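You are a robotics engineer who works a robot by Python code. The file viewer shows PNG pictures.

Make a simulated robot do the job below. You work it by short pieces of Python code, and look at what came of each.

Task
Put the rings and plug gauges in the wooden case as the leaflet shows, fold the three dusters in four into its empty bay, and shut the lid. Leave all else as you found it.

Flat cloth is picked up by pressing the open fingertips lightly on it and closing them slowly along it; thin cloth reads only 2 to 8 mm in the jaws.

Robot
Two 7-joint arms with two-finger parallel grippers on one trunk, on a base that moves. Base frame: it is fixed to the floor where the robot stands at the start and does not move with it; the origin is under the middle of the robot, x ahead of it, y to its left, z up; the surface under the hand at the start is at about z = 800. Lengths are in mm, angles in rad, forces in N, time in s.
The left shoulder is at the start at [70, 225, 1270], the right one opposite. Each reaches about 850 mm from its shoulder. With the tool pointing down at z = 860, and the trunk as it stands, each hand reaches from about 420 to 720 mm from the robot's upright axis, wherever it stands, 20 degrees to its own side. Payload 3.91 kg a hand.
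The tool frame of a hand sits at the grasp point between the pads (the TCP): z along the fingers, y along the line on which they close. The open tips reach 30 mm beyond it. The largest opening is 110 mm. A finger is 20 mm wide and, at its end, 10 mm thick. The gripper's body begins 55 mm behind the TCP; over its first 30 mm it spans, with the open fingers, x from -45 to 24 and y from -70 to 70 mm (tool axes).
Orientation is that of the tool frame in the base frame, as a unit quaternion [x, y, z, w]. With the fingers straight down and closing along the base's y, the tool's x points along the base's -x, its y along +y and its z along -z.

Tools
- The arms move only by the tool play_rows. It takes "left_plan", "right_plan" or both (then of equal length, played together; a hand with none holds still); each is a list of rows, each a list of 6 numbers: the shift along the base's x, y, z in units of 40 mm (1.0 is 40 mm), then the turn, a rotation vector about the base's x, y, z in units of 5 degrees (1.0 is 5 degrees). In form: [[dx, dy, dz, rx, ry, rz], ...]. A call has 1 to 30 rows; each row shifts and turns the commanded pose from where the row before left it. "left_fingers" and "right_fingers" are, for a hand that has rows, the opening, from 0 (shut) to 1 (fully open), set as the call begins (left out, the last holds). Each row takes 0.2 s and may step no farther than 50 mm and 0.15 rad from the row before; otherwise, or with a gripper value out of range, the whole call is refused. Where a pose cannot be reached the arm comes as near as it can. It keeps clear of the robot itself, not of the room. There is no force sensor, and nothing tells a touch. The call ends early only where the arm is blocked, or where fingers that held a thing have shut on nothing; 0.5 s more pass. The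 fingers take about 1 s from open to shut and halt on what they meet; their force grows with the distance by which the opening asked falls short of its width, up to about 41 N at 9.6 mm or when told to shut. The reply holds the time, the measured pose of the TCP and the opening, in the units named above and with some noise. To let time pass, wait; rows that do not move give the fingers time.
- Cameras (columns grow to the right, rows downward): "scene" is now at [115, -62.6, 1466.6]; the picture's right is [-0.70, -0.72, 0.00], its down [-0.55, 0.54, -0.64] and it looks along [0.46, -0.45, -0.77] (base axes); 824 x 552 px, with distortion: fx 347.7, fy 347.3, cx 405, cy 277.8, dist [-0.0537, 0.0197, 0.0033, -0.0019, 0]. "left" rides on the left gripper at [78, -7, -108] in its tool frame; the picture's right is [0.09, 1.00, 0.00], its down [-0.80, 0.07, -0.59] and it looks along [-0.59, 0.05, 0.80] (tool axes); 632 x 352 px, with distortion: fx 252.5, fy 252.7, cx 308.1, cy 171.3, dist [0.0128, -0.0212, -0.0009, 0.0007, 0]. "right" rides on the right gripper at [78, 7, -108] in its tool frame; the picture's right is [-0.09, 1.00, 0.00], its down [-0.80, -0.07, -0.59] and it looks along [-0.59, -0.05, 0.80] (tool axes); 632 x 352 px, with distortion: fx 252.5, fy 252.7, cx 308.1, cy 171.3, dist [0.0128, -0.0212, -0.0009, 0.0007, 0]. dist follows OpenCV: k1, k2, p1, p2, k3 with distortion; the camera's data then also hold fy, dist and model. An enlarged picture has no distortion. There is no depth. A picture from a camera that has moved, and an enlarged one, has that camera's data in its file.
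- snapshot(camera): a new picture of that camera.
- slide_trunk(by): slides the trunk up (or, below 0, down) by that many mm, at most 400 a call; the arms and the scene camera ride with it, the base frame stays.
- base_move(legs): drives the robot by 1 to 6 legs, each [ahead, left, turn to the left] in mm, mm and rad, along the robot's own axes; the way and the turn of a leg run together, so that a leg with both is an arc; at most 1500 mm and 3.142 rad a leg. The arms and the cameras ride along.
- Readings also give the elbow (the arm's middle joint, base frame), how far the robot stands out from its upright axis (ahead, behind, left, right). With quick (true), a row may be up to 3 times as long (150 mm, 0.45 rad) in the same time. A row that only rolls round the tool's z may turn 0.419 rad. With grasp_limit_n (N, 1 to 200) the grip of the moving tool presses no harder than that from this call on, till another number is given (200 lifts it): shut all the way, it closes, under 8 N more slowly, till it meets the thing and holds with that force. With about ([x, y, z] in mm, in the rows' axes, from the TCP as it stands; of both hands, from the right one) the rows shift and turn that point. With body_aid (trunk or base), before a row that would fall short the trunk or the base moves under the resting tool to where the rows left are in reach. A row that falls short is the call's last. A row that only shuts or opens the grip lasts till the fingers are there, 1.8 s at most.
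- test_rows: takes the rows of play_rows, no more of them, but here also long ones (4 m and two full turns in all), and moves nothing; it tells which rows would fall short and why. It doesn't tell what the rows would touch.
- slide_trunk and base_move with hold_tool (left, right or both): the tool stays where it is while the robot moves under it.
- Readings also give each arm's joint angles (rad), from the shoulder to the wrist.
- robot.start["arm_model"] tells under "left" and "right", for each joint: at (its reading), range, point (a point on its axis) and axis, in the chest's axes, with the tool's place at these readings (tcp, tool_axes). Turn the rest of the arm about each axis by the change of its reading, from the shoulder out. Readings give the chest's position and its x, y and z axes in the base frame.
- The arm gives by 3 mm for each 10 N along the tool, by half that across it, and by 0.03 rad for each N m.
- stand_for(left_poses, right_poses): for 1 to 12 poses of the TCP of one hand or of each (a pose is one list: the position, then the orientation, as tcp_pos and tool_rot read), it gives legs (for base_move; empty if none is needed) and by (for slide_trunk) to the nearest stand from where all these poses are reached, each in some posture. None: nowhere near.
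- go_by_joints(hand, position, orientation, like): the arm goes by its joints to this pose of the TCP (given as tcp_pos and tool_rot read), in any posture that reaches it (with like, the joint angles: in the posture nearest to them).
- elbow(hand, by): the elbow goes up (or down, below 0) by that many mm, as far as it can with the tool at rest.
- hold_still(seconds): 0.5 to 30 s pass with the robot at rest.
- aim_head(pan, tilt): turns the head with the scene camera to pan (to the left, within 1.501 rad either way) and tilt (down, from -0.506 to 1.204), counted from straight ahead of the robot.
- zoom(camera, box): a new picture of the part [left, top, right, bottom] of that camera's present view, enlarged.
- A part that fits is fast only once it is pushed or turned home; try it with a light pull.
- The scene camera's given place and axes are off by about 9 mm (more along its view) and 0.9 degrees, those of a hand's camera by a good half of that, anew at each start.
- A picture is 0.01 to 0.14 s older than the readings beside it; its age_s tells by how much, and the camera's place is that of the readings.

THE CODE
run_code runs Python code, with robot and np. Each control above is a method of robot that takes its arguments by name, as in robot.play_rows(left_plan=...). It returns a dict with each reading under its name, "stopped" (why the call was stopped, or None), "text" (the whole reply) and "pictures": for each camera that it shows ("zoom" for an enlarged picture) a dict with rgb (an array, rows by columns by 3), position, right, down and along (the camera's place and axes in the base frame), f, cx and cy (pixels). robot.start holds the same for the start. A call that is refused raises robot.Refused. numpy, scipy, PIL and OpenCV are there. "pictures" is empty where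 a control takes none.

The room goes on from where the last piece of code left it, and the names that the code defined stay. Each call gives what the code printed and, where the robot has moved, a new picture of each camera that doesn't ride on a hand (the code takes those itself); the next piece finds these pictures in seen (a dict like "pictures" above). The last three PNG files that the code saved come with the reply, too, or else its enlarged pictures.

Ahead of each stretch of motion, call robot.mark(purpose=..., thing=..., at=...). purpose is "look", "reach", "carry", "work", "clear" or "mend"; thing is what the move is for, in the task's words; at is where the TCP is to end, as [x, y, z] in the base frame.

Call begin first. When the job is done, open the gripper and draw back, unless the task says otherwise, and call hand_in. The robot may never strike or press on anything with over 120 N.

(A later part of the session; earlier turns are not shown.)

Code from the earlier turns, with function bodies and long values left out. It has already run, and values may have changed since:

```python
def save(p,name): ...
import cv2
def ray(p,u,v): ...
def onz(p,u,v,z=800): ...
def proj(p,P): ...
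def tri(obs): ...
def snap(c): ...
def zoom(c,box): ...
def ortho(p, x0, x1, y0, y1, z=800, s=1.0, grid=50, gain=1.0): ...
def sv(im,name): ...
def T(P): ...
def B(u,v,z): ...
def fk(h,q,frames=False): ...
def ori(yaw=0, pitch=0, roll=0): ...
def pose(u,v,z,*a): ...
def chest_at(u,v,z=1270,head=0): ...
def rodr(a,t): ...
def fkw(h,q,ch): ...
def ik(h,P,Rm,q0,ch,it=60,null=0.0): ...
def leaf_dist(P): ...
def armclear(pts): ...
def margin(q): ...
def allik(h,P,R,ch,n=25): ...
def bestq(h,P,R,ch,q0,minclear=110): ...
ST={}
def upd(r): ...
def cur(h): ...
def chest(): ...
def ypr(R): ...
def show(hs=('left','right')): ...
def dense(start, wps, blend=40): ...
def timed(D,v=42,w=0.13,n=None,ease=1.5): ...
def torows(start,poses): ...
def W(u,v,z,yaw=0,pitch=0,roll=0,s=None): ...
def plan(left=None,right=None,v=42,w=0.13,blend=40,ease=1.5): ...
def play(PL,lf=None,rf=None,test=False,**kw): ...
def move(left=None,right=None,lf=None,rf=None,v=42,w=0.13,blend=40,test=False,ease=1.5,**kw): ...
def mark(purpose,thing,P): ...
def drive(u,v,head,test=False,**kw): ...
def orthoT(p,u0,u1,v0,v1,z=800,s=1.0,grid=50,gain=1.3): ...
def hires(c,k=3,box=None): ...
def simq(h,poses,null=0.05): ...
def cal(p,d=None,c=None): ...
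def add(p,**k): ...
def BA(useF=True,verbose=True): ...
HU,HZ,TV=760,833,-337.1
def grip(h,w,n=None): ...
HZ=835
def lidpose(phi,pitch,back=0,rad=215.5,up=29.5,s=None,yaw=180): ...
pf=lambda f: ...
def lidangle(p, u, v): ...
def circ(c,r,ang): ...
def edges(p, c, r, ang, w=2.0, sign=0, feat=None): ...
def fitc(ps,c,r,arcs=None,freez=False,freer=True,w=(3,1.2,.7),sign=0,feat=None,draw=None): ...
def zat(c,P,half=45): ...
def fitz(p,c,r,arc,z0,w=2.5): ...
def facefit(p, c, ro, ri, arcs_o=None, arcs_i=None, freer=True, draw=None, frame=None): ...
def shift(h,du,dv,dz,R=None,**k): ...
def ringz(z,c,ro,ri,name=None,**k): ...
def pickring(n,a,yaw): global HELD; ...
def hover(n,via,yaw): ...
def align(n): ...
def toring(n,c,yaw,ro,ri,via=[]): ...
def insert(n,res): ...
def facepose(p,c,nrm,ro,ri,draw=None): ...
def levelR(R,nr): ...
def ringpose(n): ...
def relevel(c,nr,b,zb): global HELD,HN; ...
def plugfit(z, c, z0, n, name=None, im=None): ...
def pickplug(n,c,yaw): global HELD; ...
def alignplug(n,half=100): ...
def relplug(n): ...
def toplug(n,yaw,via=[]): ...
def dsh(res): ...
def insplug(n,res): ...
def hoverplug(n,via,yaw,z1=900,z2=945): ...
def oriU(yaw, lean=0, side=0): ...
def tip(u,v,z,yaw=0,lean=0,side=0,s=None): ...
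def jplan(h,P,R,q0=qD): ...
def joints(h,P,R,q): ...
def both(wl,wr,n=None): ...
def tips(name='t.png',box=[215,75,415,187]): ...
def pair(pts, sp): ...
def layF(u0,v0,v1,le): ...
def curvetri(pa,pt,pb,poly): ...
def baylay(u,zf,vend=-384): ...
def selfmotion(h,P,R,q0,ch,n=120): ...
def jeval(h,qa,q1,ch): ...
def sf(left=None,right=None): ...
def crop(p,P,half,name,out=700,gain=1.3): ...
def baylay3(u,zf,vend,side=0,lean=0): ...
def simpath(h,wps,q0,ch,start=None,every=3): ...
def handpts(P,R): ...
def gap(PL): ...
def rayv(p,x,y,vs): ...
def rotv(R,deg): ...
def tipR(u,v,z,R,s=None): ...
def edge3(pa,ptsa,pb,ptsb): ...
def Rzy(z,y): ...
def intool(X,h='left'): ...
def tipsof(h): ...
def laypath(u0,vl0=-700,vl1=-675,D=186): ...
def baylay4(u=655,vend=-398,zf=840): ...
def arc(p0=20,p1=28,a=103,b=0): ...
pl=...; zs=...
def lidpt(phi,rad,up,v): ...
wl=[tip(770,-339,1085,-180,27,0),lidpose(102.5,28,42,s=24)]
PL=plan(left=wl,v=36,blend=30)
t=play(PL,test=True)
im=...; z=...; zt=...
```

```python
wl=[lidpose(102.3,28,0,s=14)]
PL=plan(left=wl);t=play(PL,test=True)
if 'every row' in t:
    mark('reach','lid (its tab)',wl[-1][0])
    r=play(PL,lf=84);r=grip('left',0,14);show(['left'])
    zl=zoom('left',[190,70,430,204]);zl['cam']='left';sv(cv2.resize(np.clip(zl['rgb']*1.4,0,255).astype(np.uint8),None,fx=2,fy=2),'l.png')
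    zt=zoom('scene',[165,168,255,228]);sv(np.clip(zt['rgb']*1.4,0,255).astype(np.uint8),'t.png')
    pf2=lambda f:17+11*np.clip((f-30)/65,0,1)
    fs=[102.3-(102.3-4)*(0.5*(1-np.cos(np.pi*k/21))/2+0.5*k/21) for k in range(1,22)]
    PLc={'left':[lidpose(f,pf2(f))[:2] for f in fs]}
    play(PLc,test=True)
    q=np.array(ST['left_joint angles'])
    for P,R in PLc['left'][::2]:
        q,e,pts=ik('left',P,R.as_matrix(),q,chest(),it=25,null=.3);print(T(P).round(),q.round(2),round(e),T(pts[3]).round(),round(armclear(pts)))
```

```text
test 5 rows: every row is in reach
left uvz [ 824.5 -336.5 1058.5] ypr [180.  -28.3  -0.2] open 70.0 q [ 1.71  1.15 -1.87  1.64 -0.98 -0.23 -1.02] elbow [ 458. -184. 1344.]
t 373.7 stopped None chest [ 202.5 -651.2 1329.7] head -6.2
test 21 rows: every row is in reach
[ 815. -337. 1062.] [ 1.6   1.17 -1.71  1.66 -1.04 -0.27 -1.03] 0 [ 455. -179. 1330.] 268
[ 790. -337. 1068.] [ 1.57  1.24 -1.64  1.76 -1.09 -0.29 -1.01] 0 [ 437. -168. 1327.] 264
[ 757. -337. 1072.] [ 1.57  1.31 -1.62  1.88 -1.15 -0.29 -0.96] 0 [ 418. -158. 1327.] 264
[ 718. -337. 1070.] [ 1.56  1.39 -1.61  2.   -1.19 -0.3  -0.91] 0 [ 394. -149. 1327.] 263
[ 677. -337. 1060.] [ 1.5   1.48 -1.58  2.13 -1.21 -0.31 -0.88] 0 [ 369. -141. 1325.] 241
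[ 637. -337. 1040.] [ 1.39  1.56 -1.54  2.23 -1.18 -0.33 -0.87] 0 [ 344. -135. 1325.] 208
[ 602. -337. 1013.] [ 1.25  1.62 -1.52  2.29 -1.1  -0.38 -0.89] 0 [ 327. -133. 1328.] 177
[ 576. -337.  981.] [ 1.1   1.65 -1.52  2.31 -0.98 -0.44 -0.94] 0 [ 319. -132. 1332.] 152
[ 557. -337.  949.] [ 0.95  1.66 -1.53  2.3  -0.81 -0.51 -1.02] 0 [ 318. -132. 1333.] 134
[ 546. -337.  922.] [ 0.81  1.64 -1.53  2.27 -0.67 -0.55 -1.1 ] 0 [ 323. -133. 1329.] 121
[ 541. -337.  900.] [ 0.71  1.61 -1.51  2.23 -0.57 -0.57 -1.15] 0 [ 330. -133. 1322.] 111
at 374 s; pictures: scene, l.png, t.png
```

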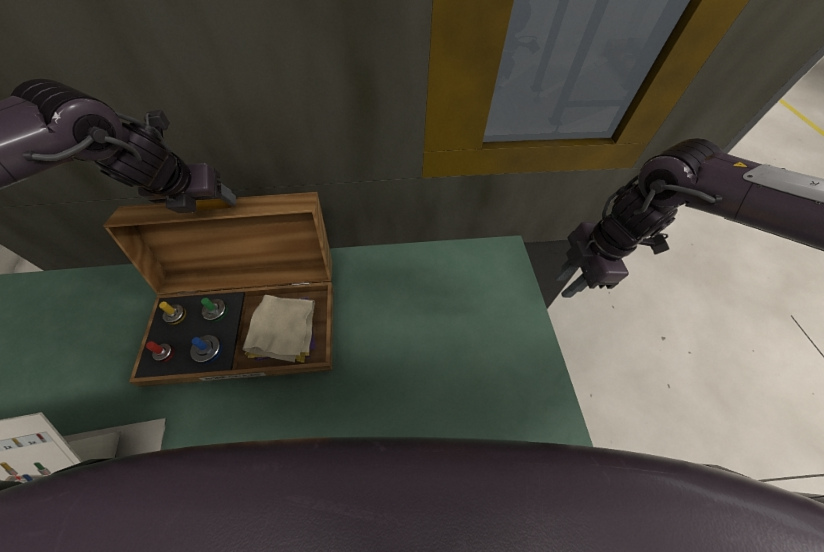

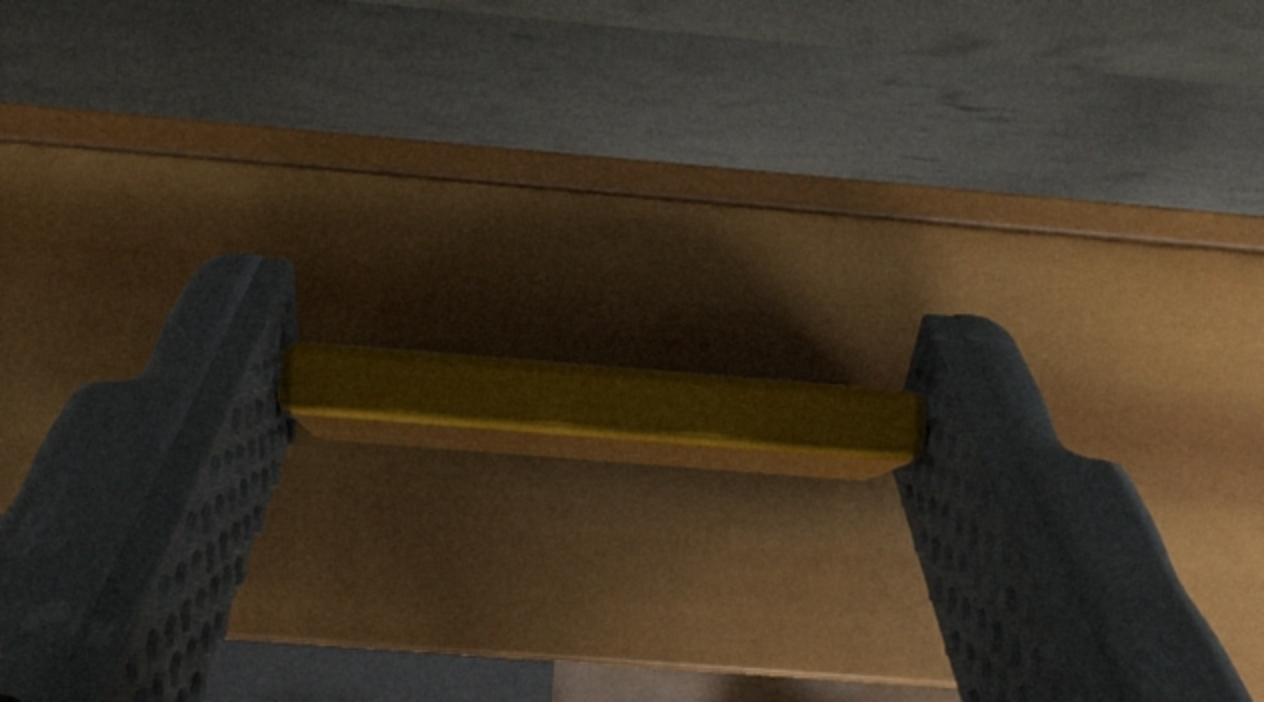

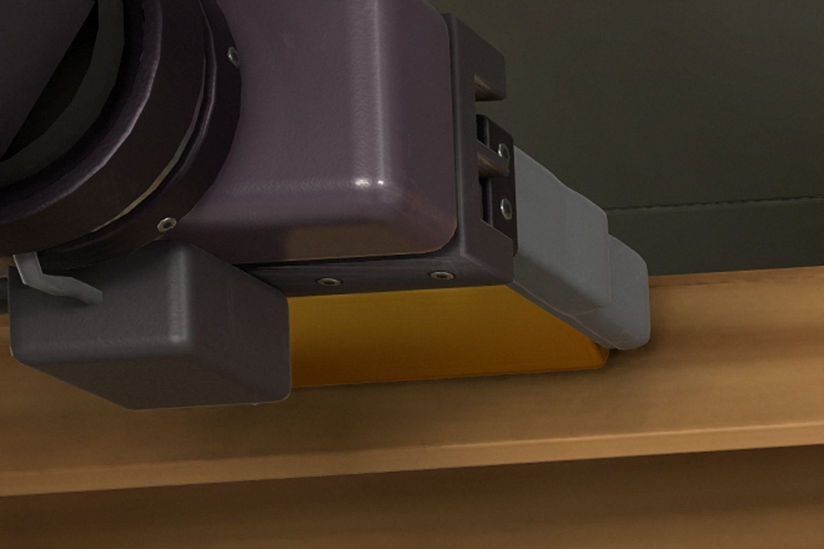

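```python
mark('work','lid (shut it)',lidpose(0,17)[0])
r=play(PLc);show(['left'])
pl=hires('left',2);sv(np.clip(pl['rgb']*1.3,0,255).astype(np.uint8),'l.png')
zs=zoom('scene',[100,265,360,415]);zs['cam']='scene';sv(np.clip(zs['rgb']*1.4,0,255).astype(np.uint8),'s.png')
zr=zoom('right',[250,150,400,234]);sv(np.clip(snap('right')['rgb']*1.4,0,255).astype(np.uint8),'r.png')
print(T(lidpose(4,17)[0]))
```

```text
left uvz [ 540.6 -336.8  899.7] ypr [-179.9  -17.2    0. ] open 70.0 q [ 1.44  1.63 -2.24  2.23 -0.58 -0.58 -1.19] elbow [ 318. -135. 1318.]
t 378.3 stopped None chest [ 202.  -650.2 1329.8] head -6.2
[ 540.65 -337.1   900.5 ]
at 378 s; pictures: scene, l.png, s.png, r.png
```

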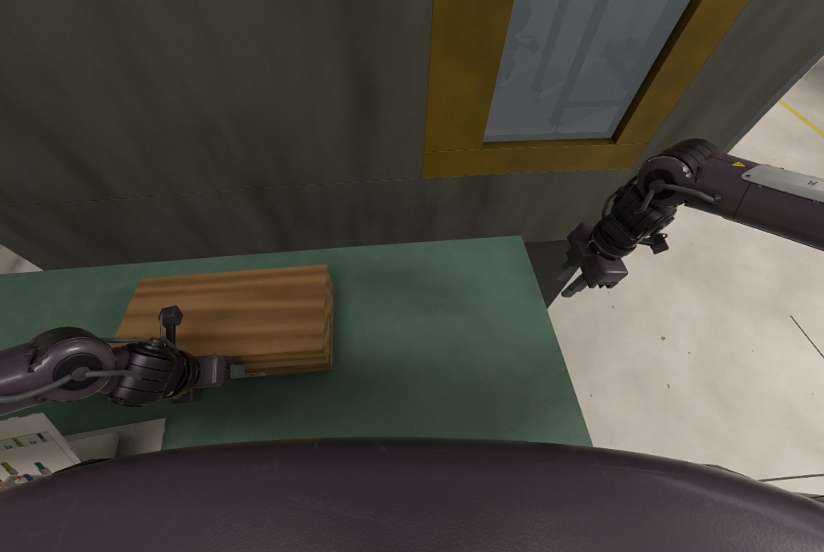

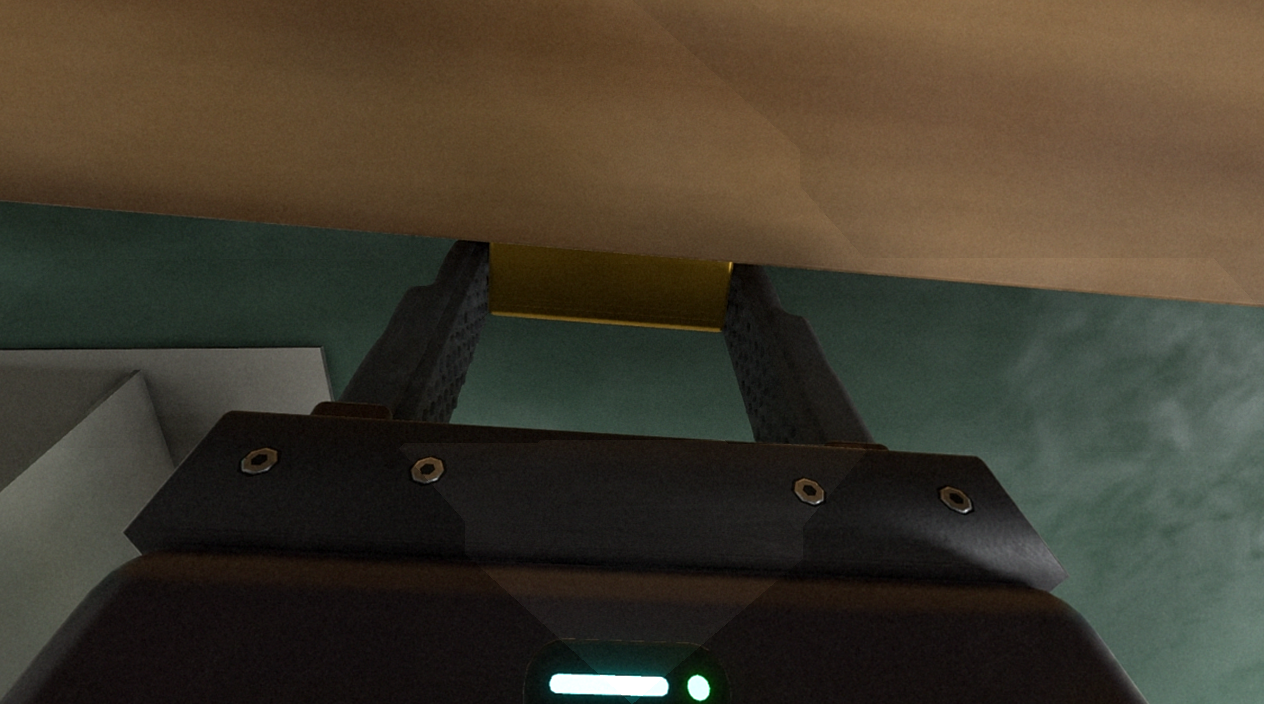

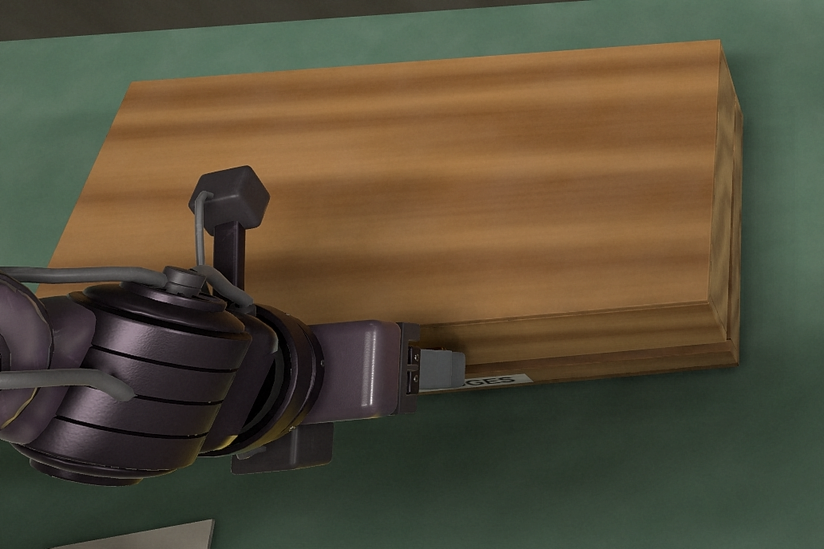

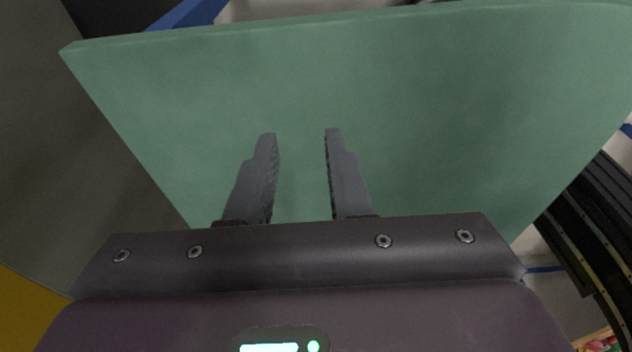

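```python
wl=[lidpose(-0.1,17,s=5)]
print(T(wl[0][0]))
r=move(left=wl);show(['left'])
zs=zoom('scene',[225,330,345,400]);zs['cam']='scene';sv(np.clip(zs['rgb']*1.6,0,255).astype(np.uint8),'s.png')
pl=hires('left',2);sv(np.clip(pl['rgb']*1.3,0,255).astype(np.uint8),'l.png')
```

```text
[ 538.02 -337.1   885.16]
left uvz [ 538.3 -336.8  884.8] ypr [-179.9  -16.7   -0. ] open 70.0 q [ 1.41  1.59 -2.26  2.19 -0.52 -0.58 -1.19] elbow [ 330. -137. 1316.]
t 379.7 stopped None chest [ 201.7 -650.2 1329.8] head -6.2
at 380 s; pictures: scene, s.png, l.png
```

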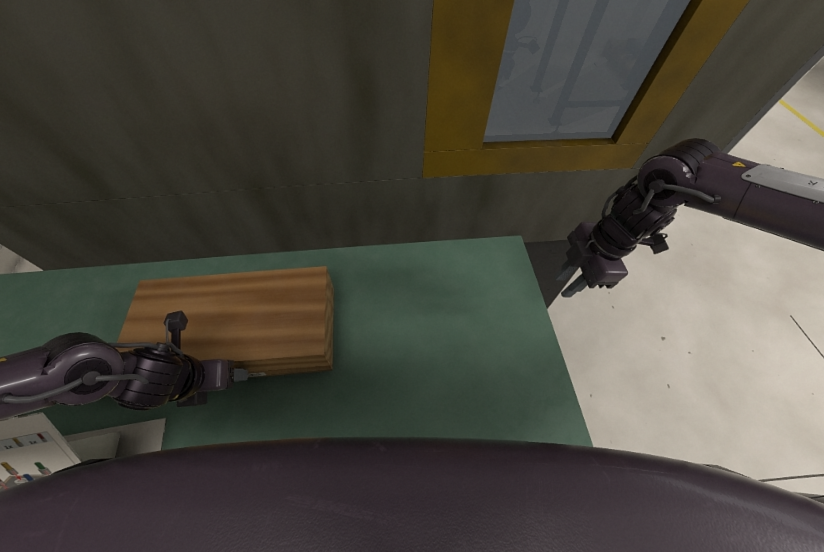

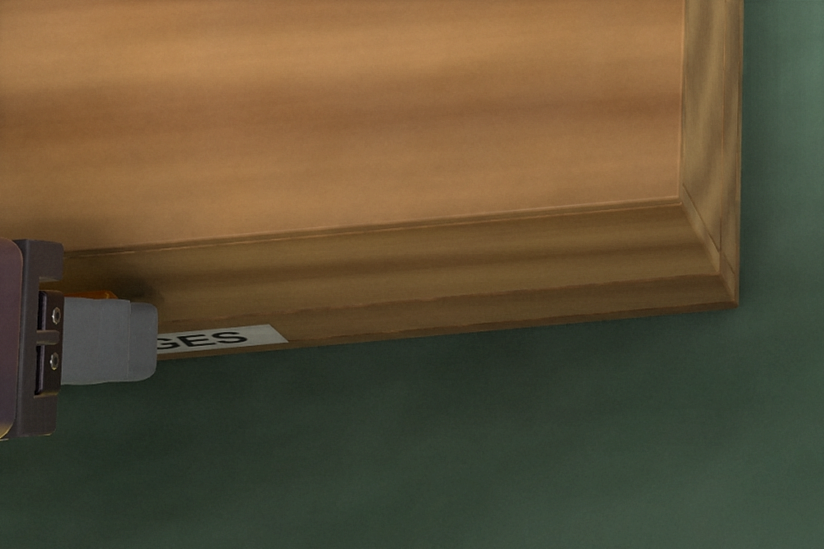

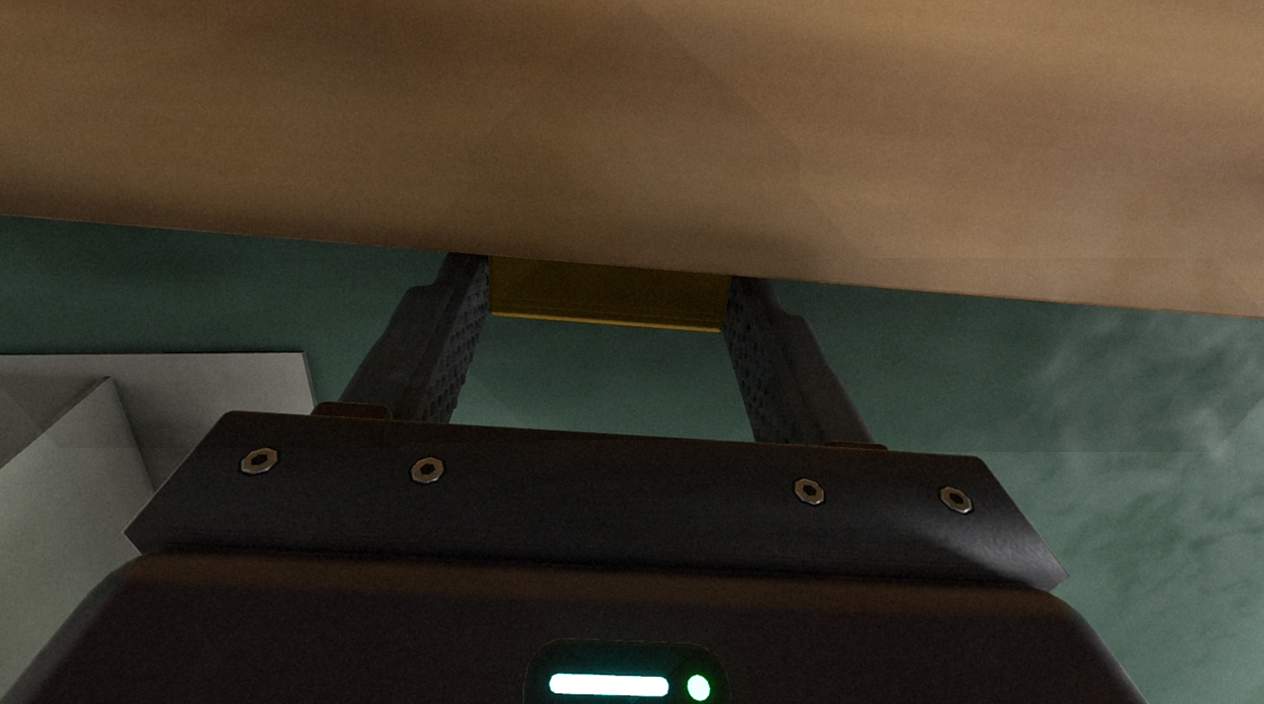

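```python
wl=[tip(541,-337,915,-180,14,0,s=20),tip(560,-385,1020,-180,5,0)]
PL=plan(left=wl,v=32,blend=25);t=play(PL,test=True)
simpath('left',wl,ST['left_joint angles'],chest(),every=2)
if 'every row' in t:
    mark('clear','lid',wl[-1][0])
    r=grip('left',96)
    r=play(plan(left=wl,v=32,blend=25));show()
    zs=zoom('scene',[100,250,360,423]);zs['cam']='scene';sv(np.clip(zs['rgb']*1.4,0,255).astype(np.uint8),'s.png')
    pl=hires('left',2);sv(np.clip(pl['rgb']*1.3,0,255).astype(np.uint8),'l.png')
    z2=zoom('scene',[265,335,345,388]);sv(np.clip(z2['rgb']*1.8,0,255).astype(np.uint8),'t.png')
```

```text
test 9 rows: every row is in reach
     [ 538. -337.  891.] [0.99, 1.58, -1.81, 2.2, -0.56, -0.58, -1.16] 0 [ 333. -133. 1316.]
     [ 535. -337.  926.] [0.84, 1.65, -1.53, 2.29, -0.74, -0.53, -1.06] 0 [ 320. -131. 1331.]
     [ 540. -349.  970.] [0.86, 1.64, -1.33, 2.36, -1.03, -0.44, -0.86] 0 [ 325. -132. 1332.]
     [ 551. -371. 1019.] [1.04, 1.52, -1.23, 2.38, -1.38, -0.27, -0.64] 0 [ 355. -137. 1316.]
     [ 557. -385. 1050.] [1.78, 1.43, -1.86, 2.38, -1.45, -0.11, -0.53] 0 [ 383. -144. 1336.]
left worst 0.0 margin 0.01
left uvz [ 557.6 -384.2 1049.9] ypr [-179.9   -5.2    0. ] open 95.9 q [ 1.7   1.46 -1.78  2.39 -1.46 -0.12 -0.55] elbow [ 373. -145. 1333.]
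right uvz [  639.6 -1015.1   969.7] ypr [90.2  9.9 -0.1] open 28.3 q [ 1.64  1.06 -1.99  1.63 -1.13  0.17  0.47] elbow [  381. -1149.  1333.]
t 382.8 stopped None chest [ 202.2 -651.4 1329.8] head -6.2
at 383 s; pictures: scene, s.png, l.png, t.png
```

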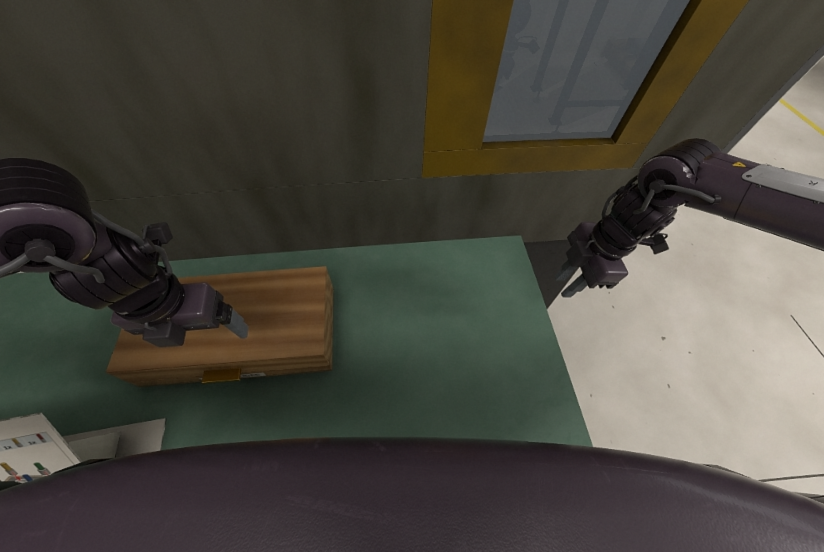

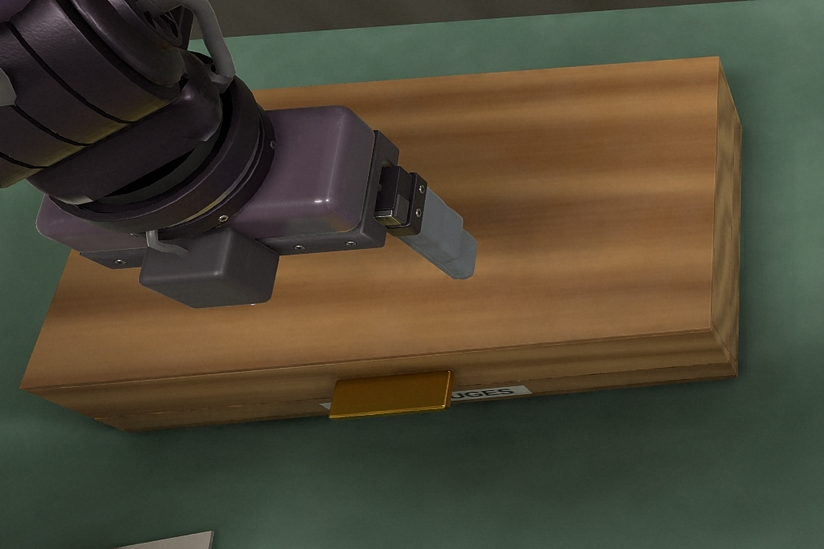

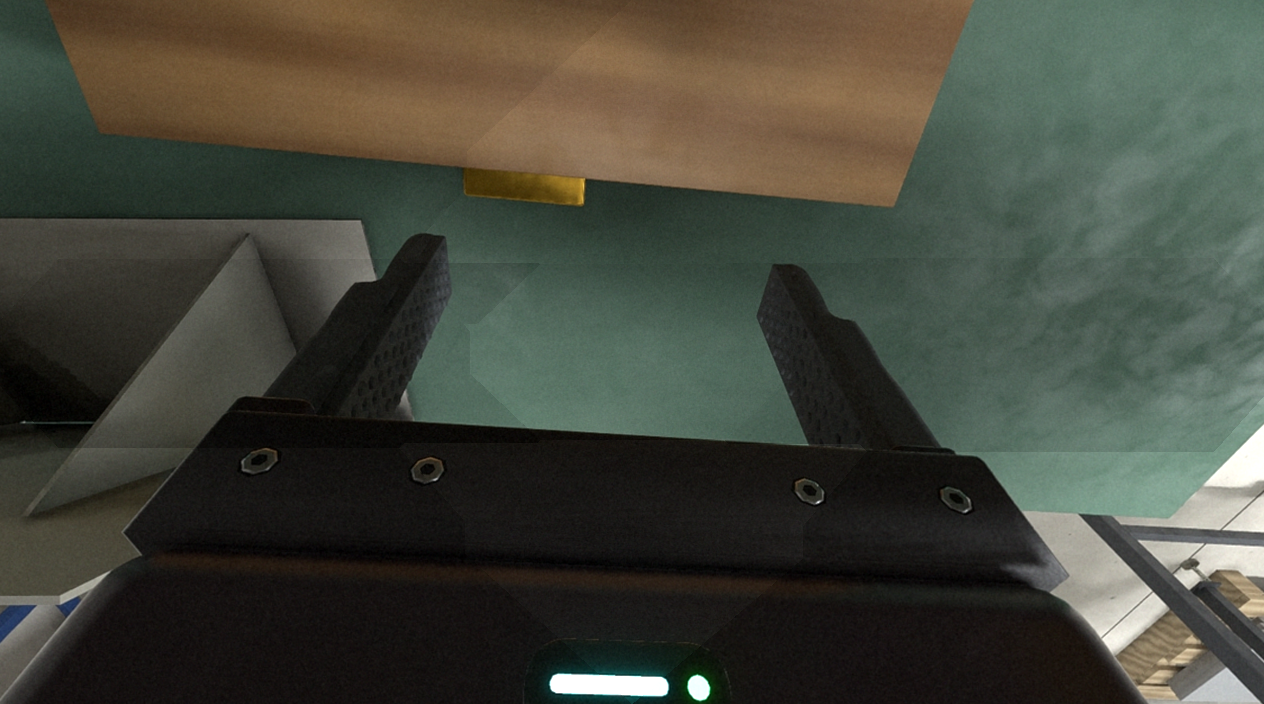

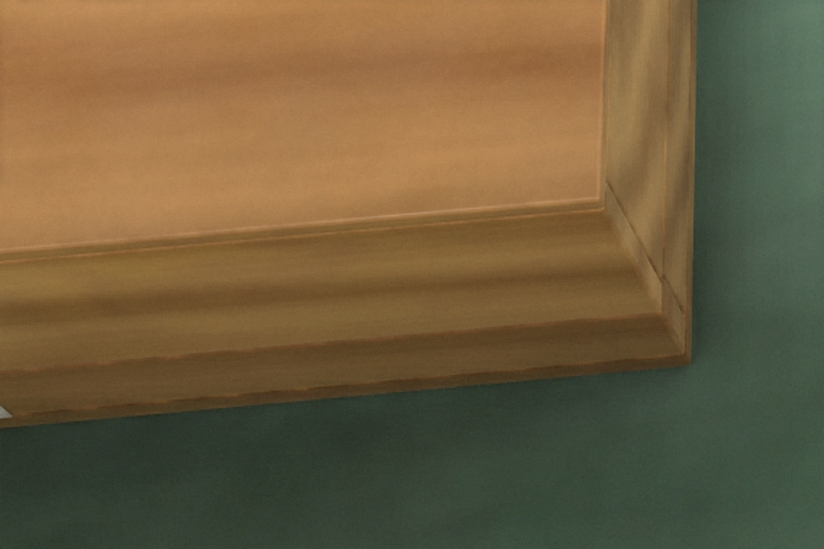

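```python
for n,a,b in(('front-left',(21,387),(100,133)),('front-right',(710,328),(895,206))):
    X,e=tri([(cal(zs),*a),(cal(pl),*b)]);print(n,T(X).round(1),e.round(1))
print('back-right on z 897',T(onz(cal(zs),718,57,897)).round(1))
```

```text
front-left [ 559.6 -138.8  898.7] [0.2 0.2]
front-right [ 560.2 -536.5  897.4] [0.4 0.4]
back-right on z 897 [ 759.2 -535.5  897. ]
at 383 s; pictures: none, as the robot has not moved
```

Request:
hand_in()

```text
Handed in.
```

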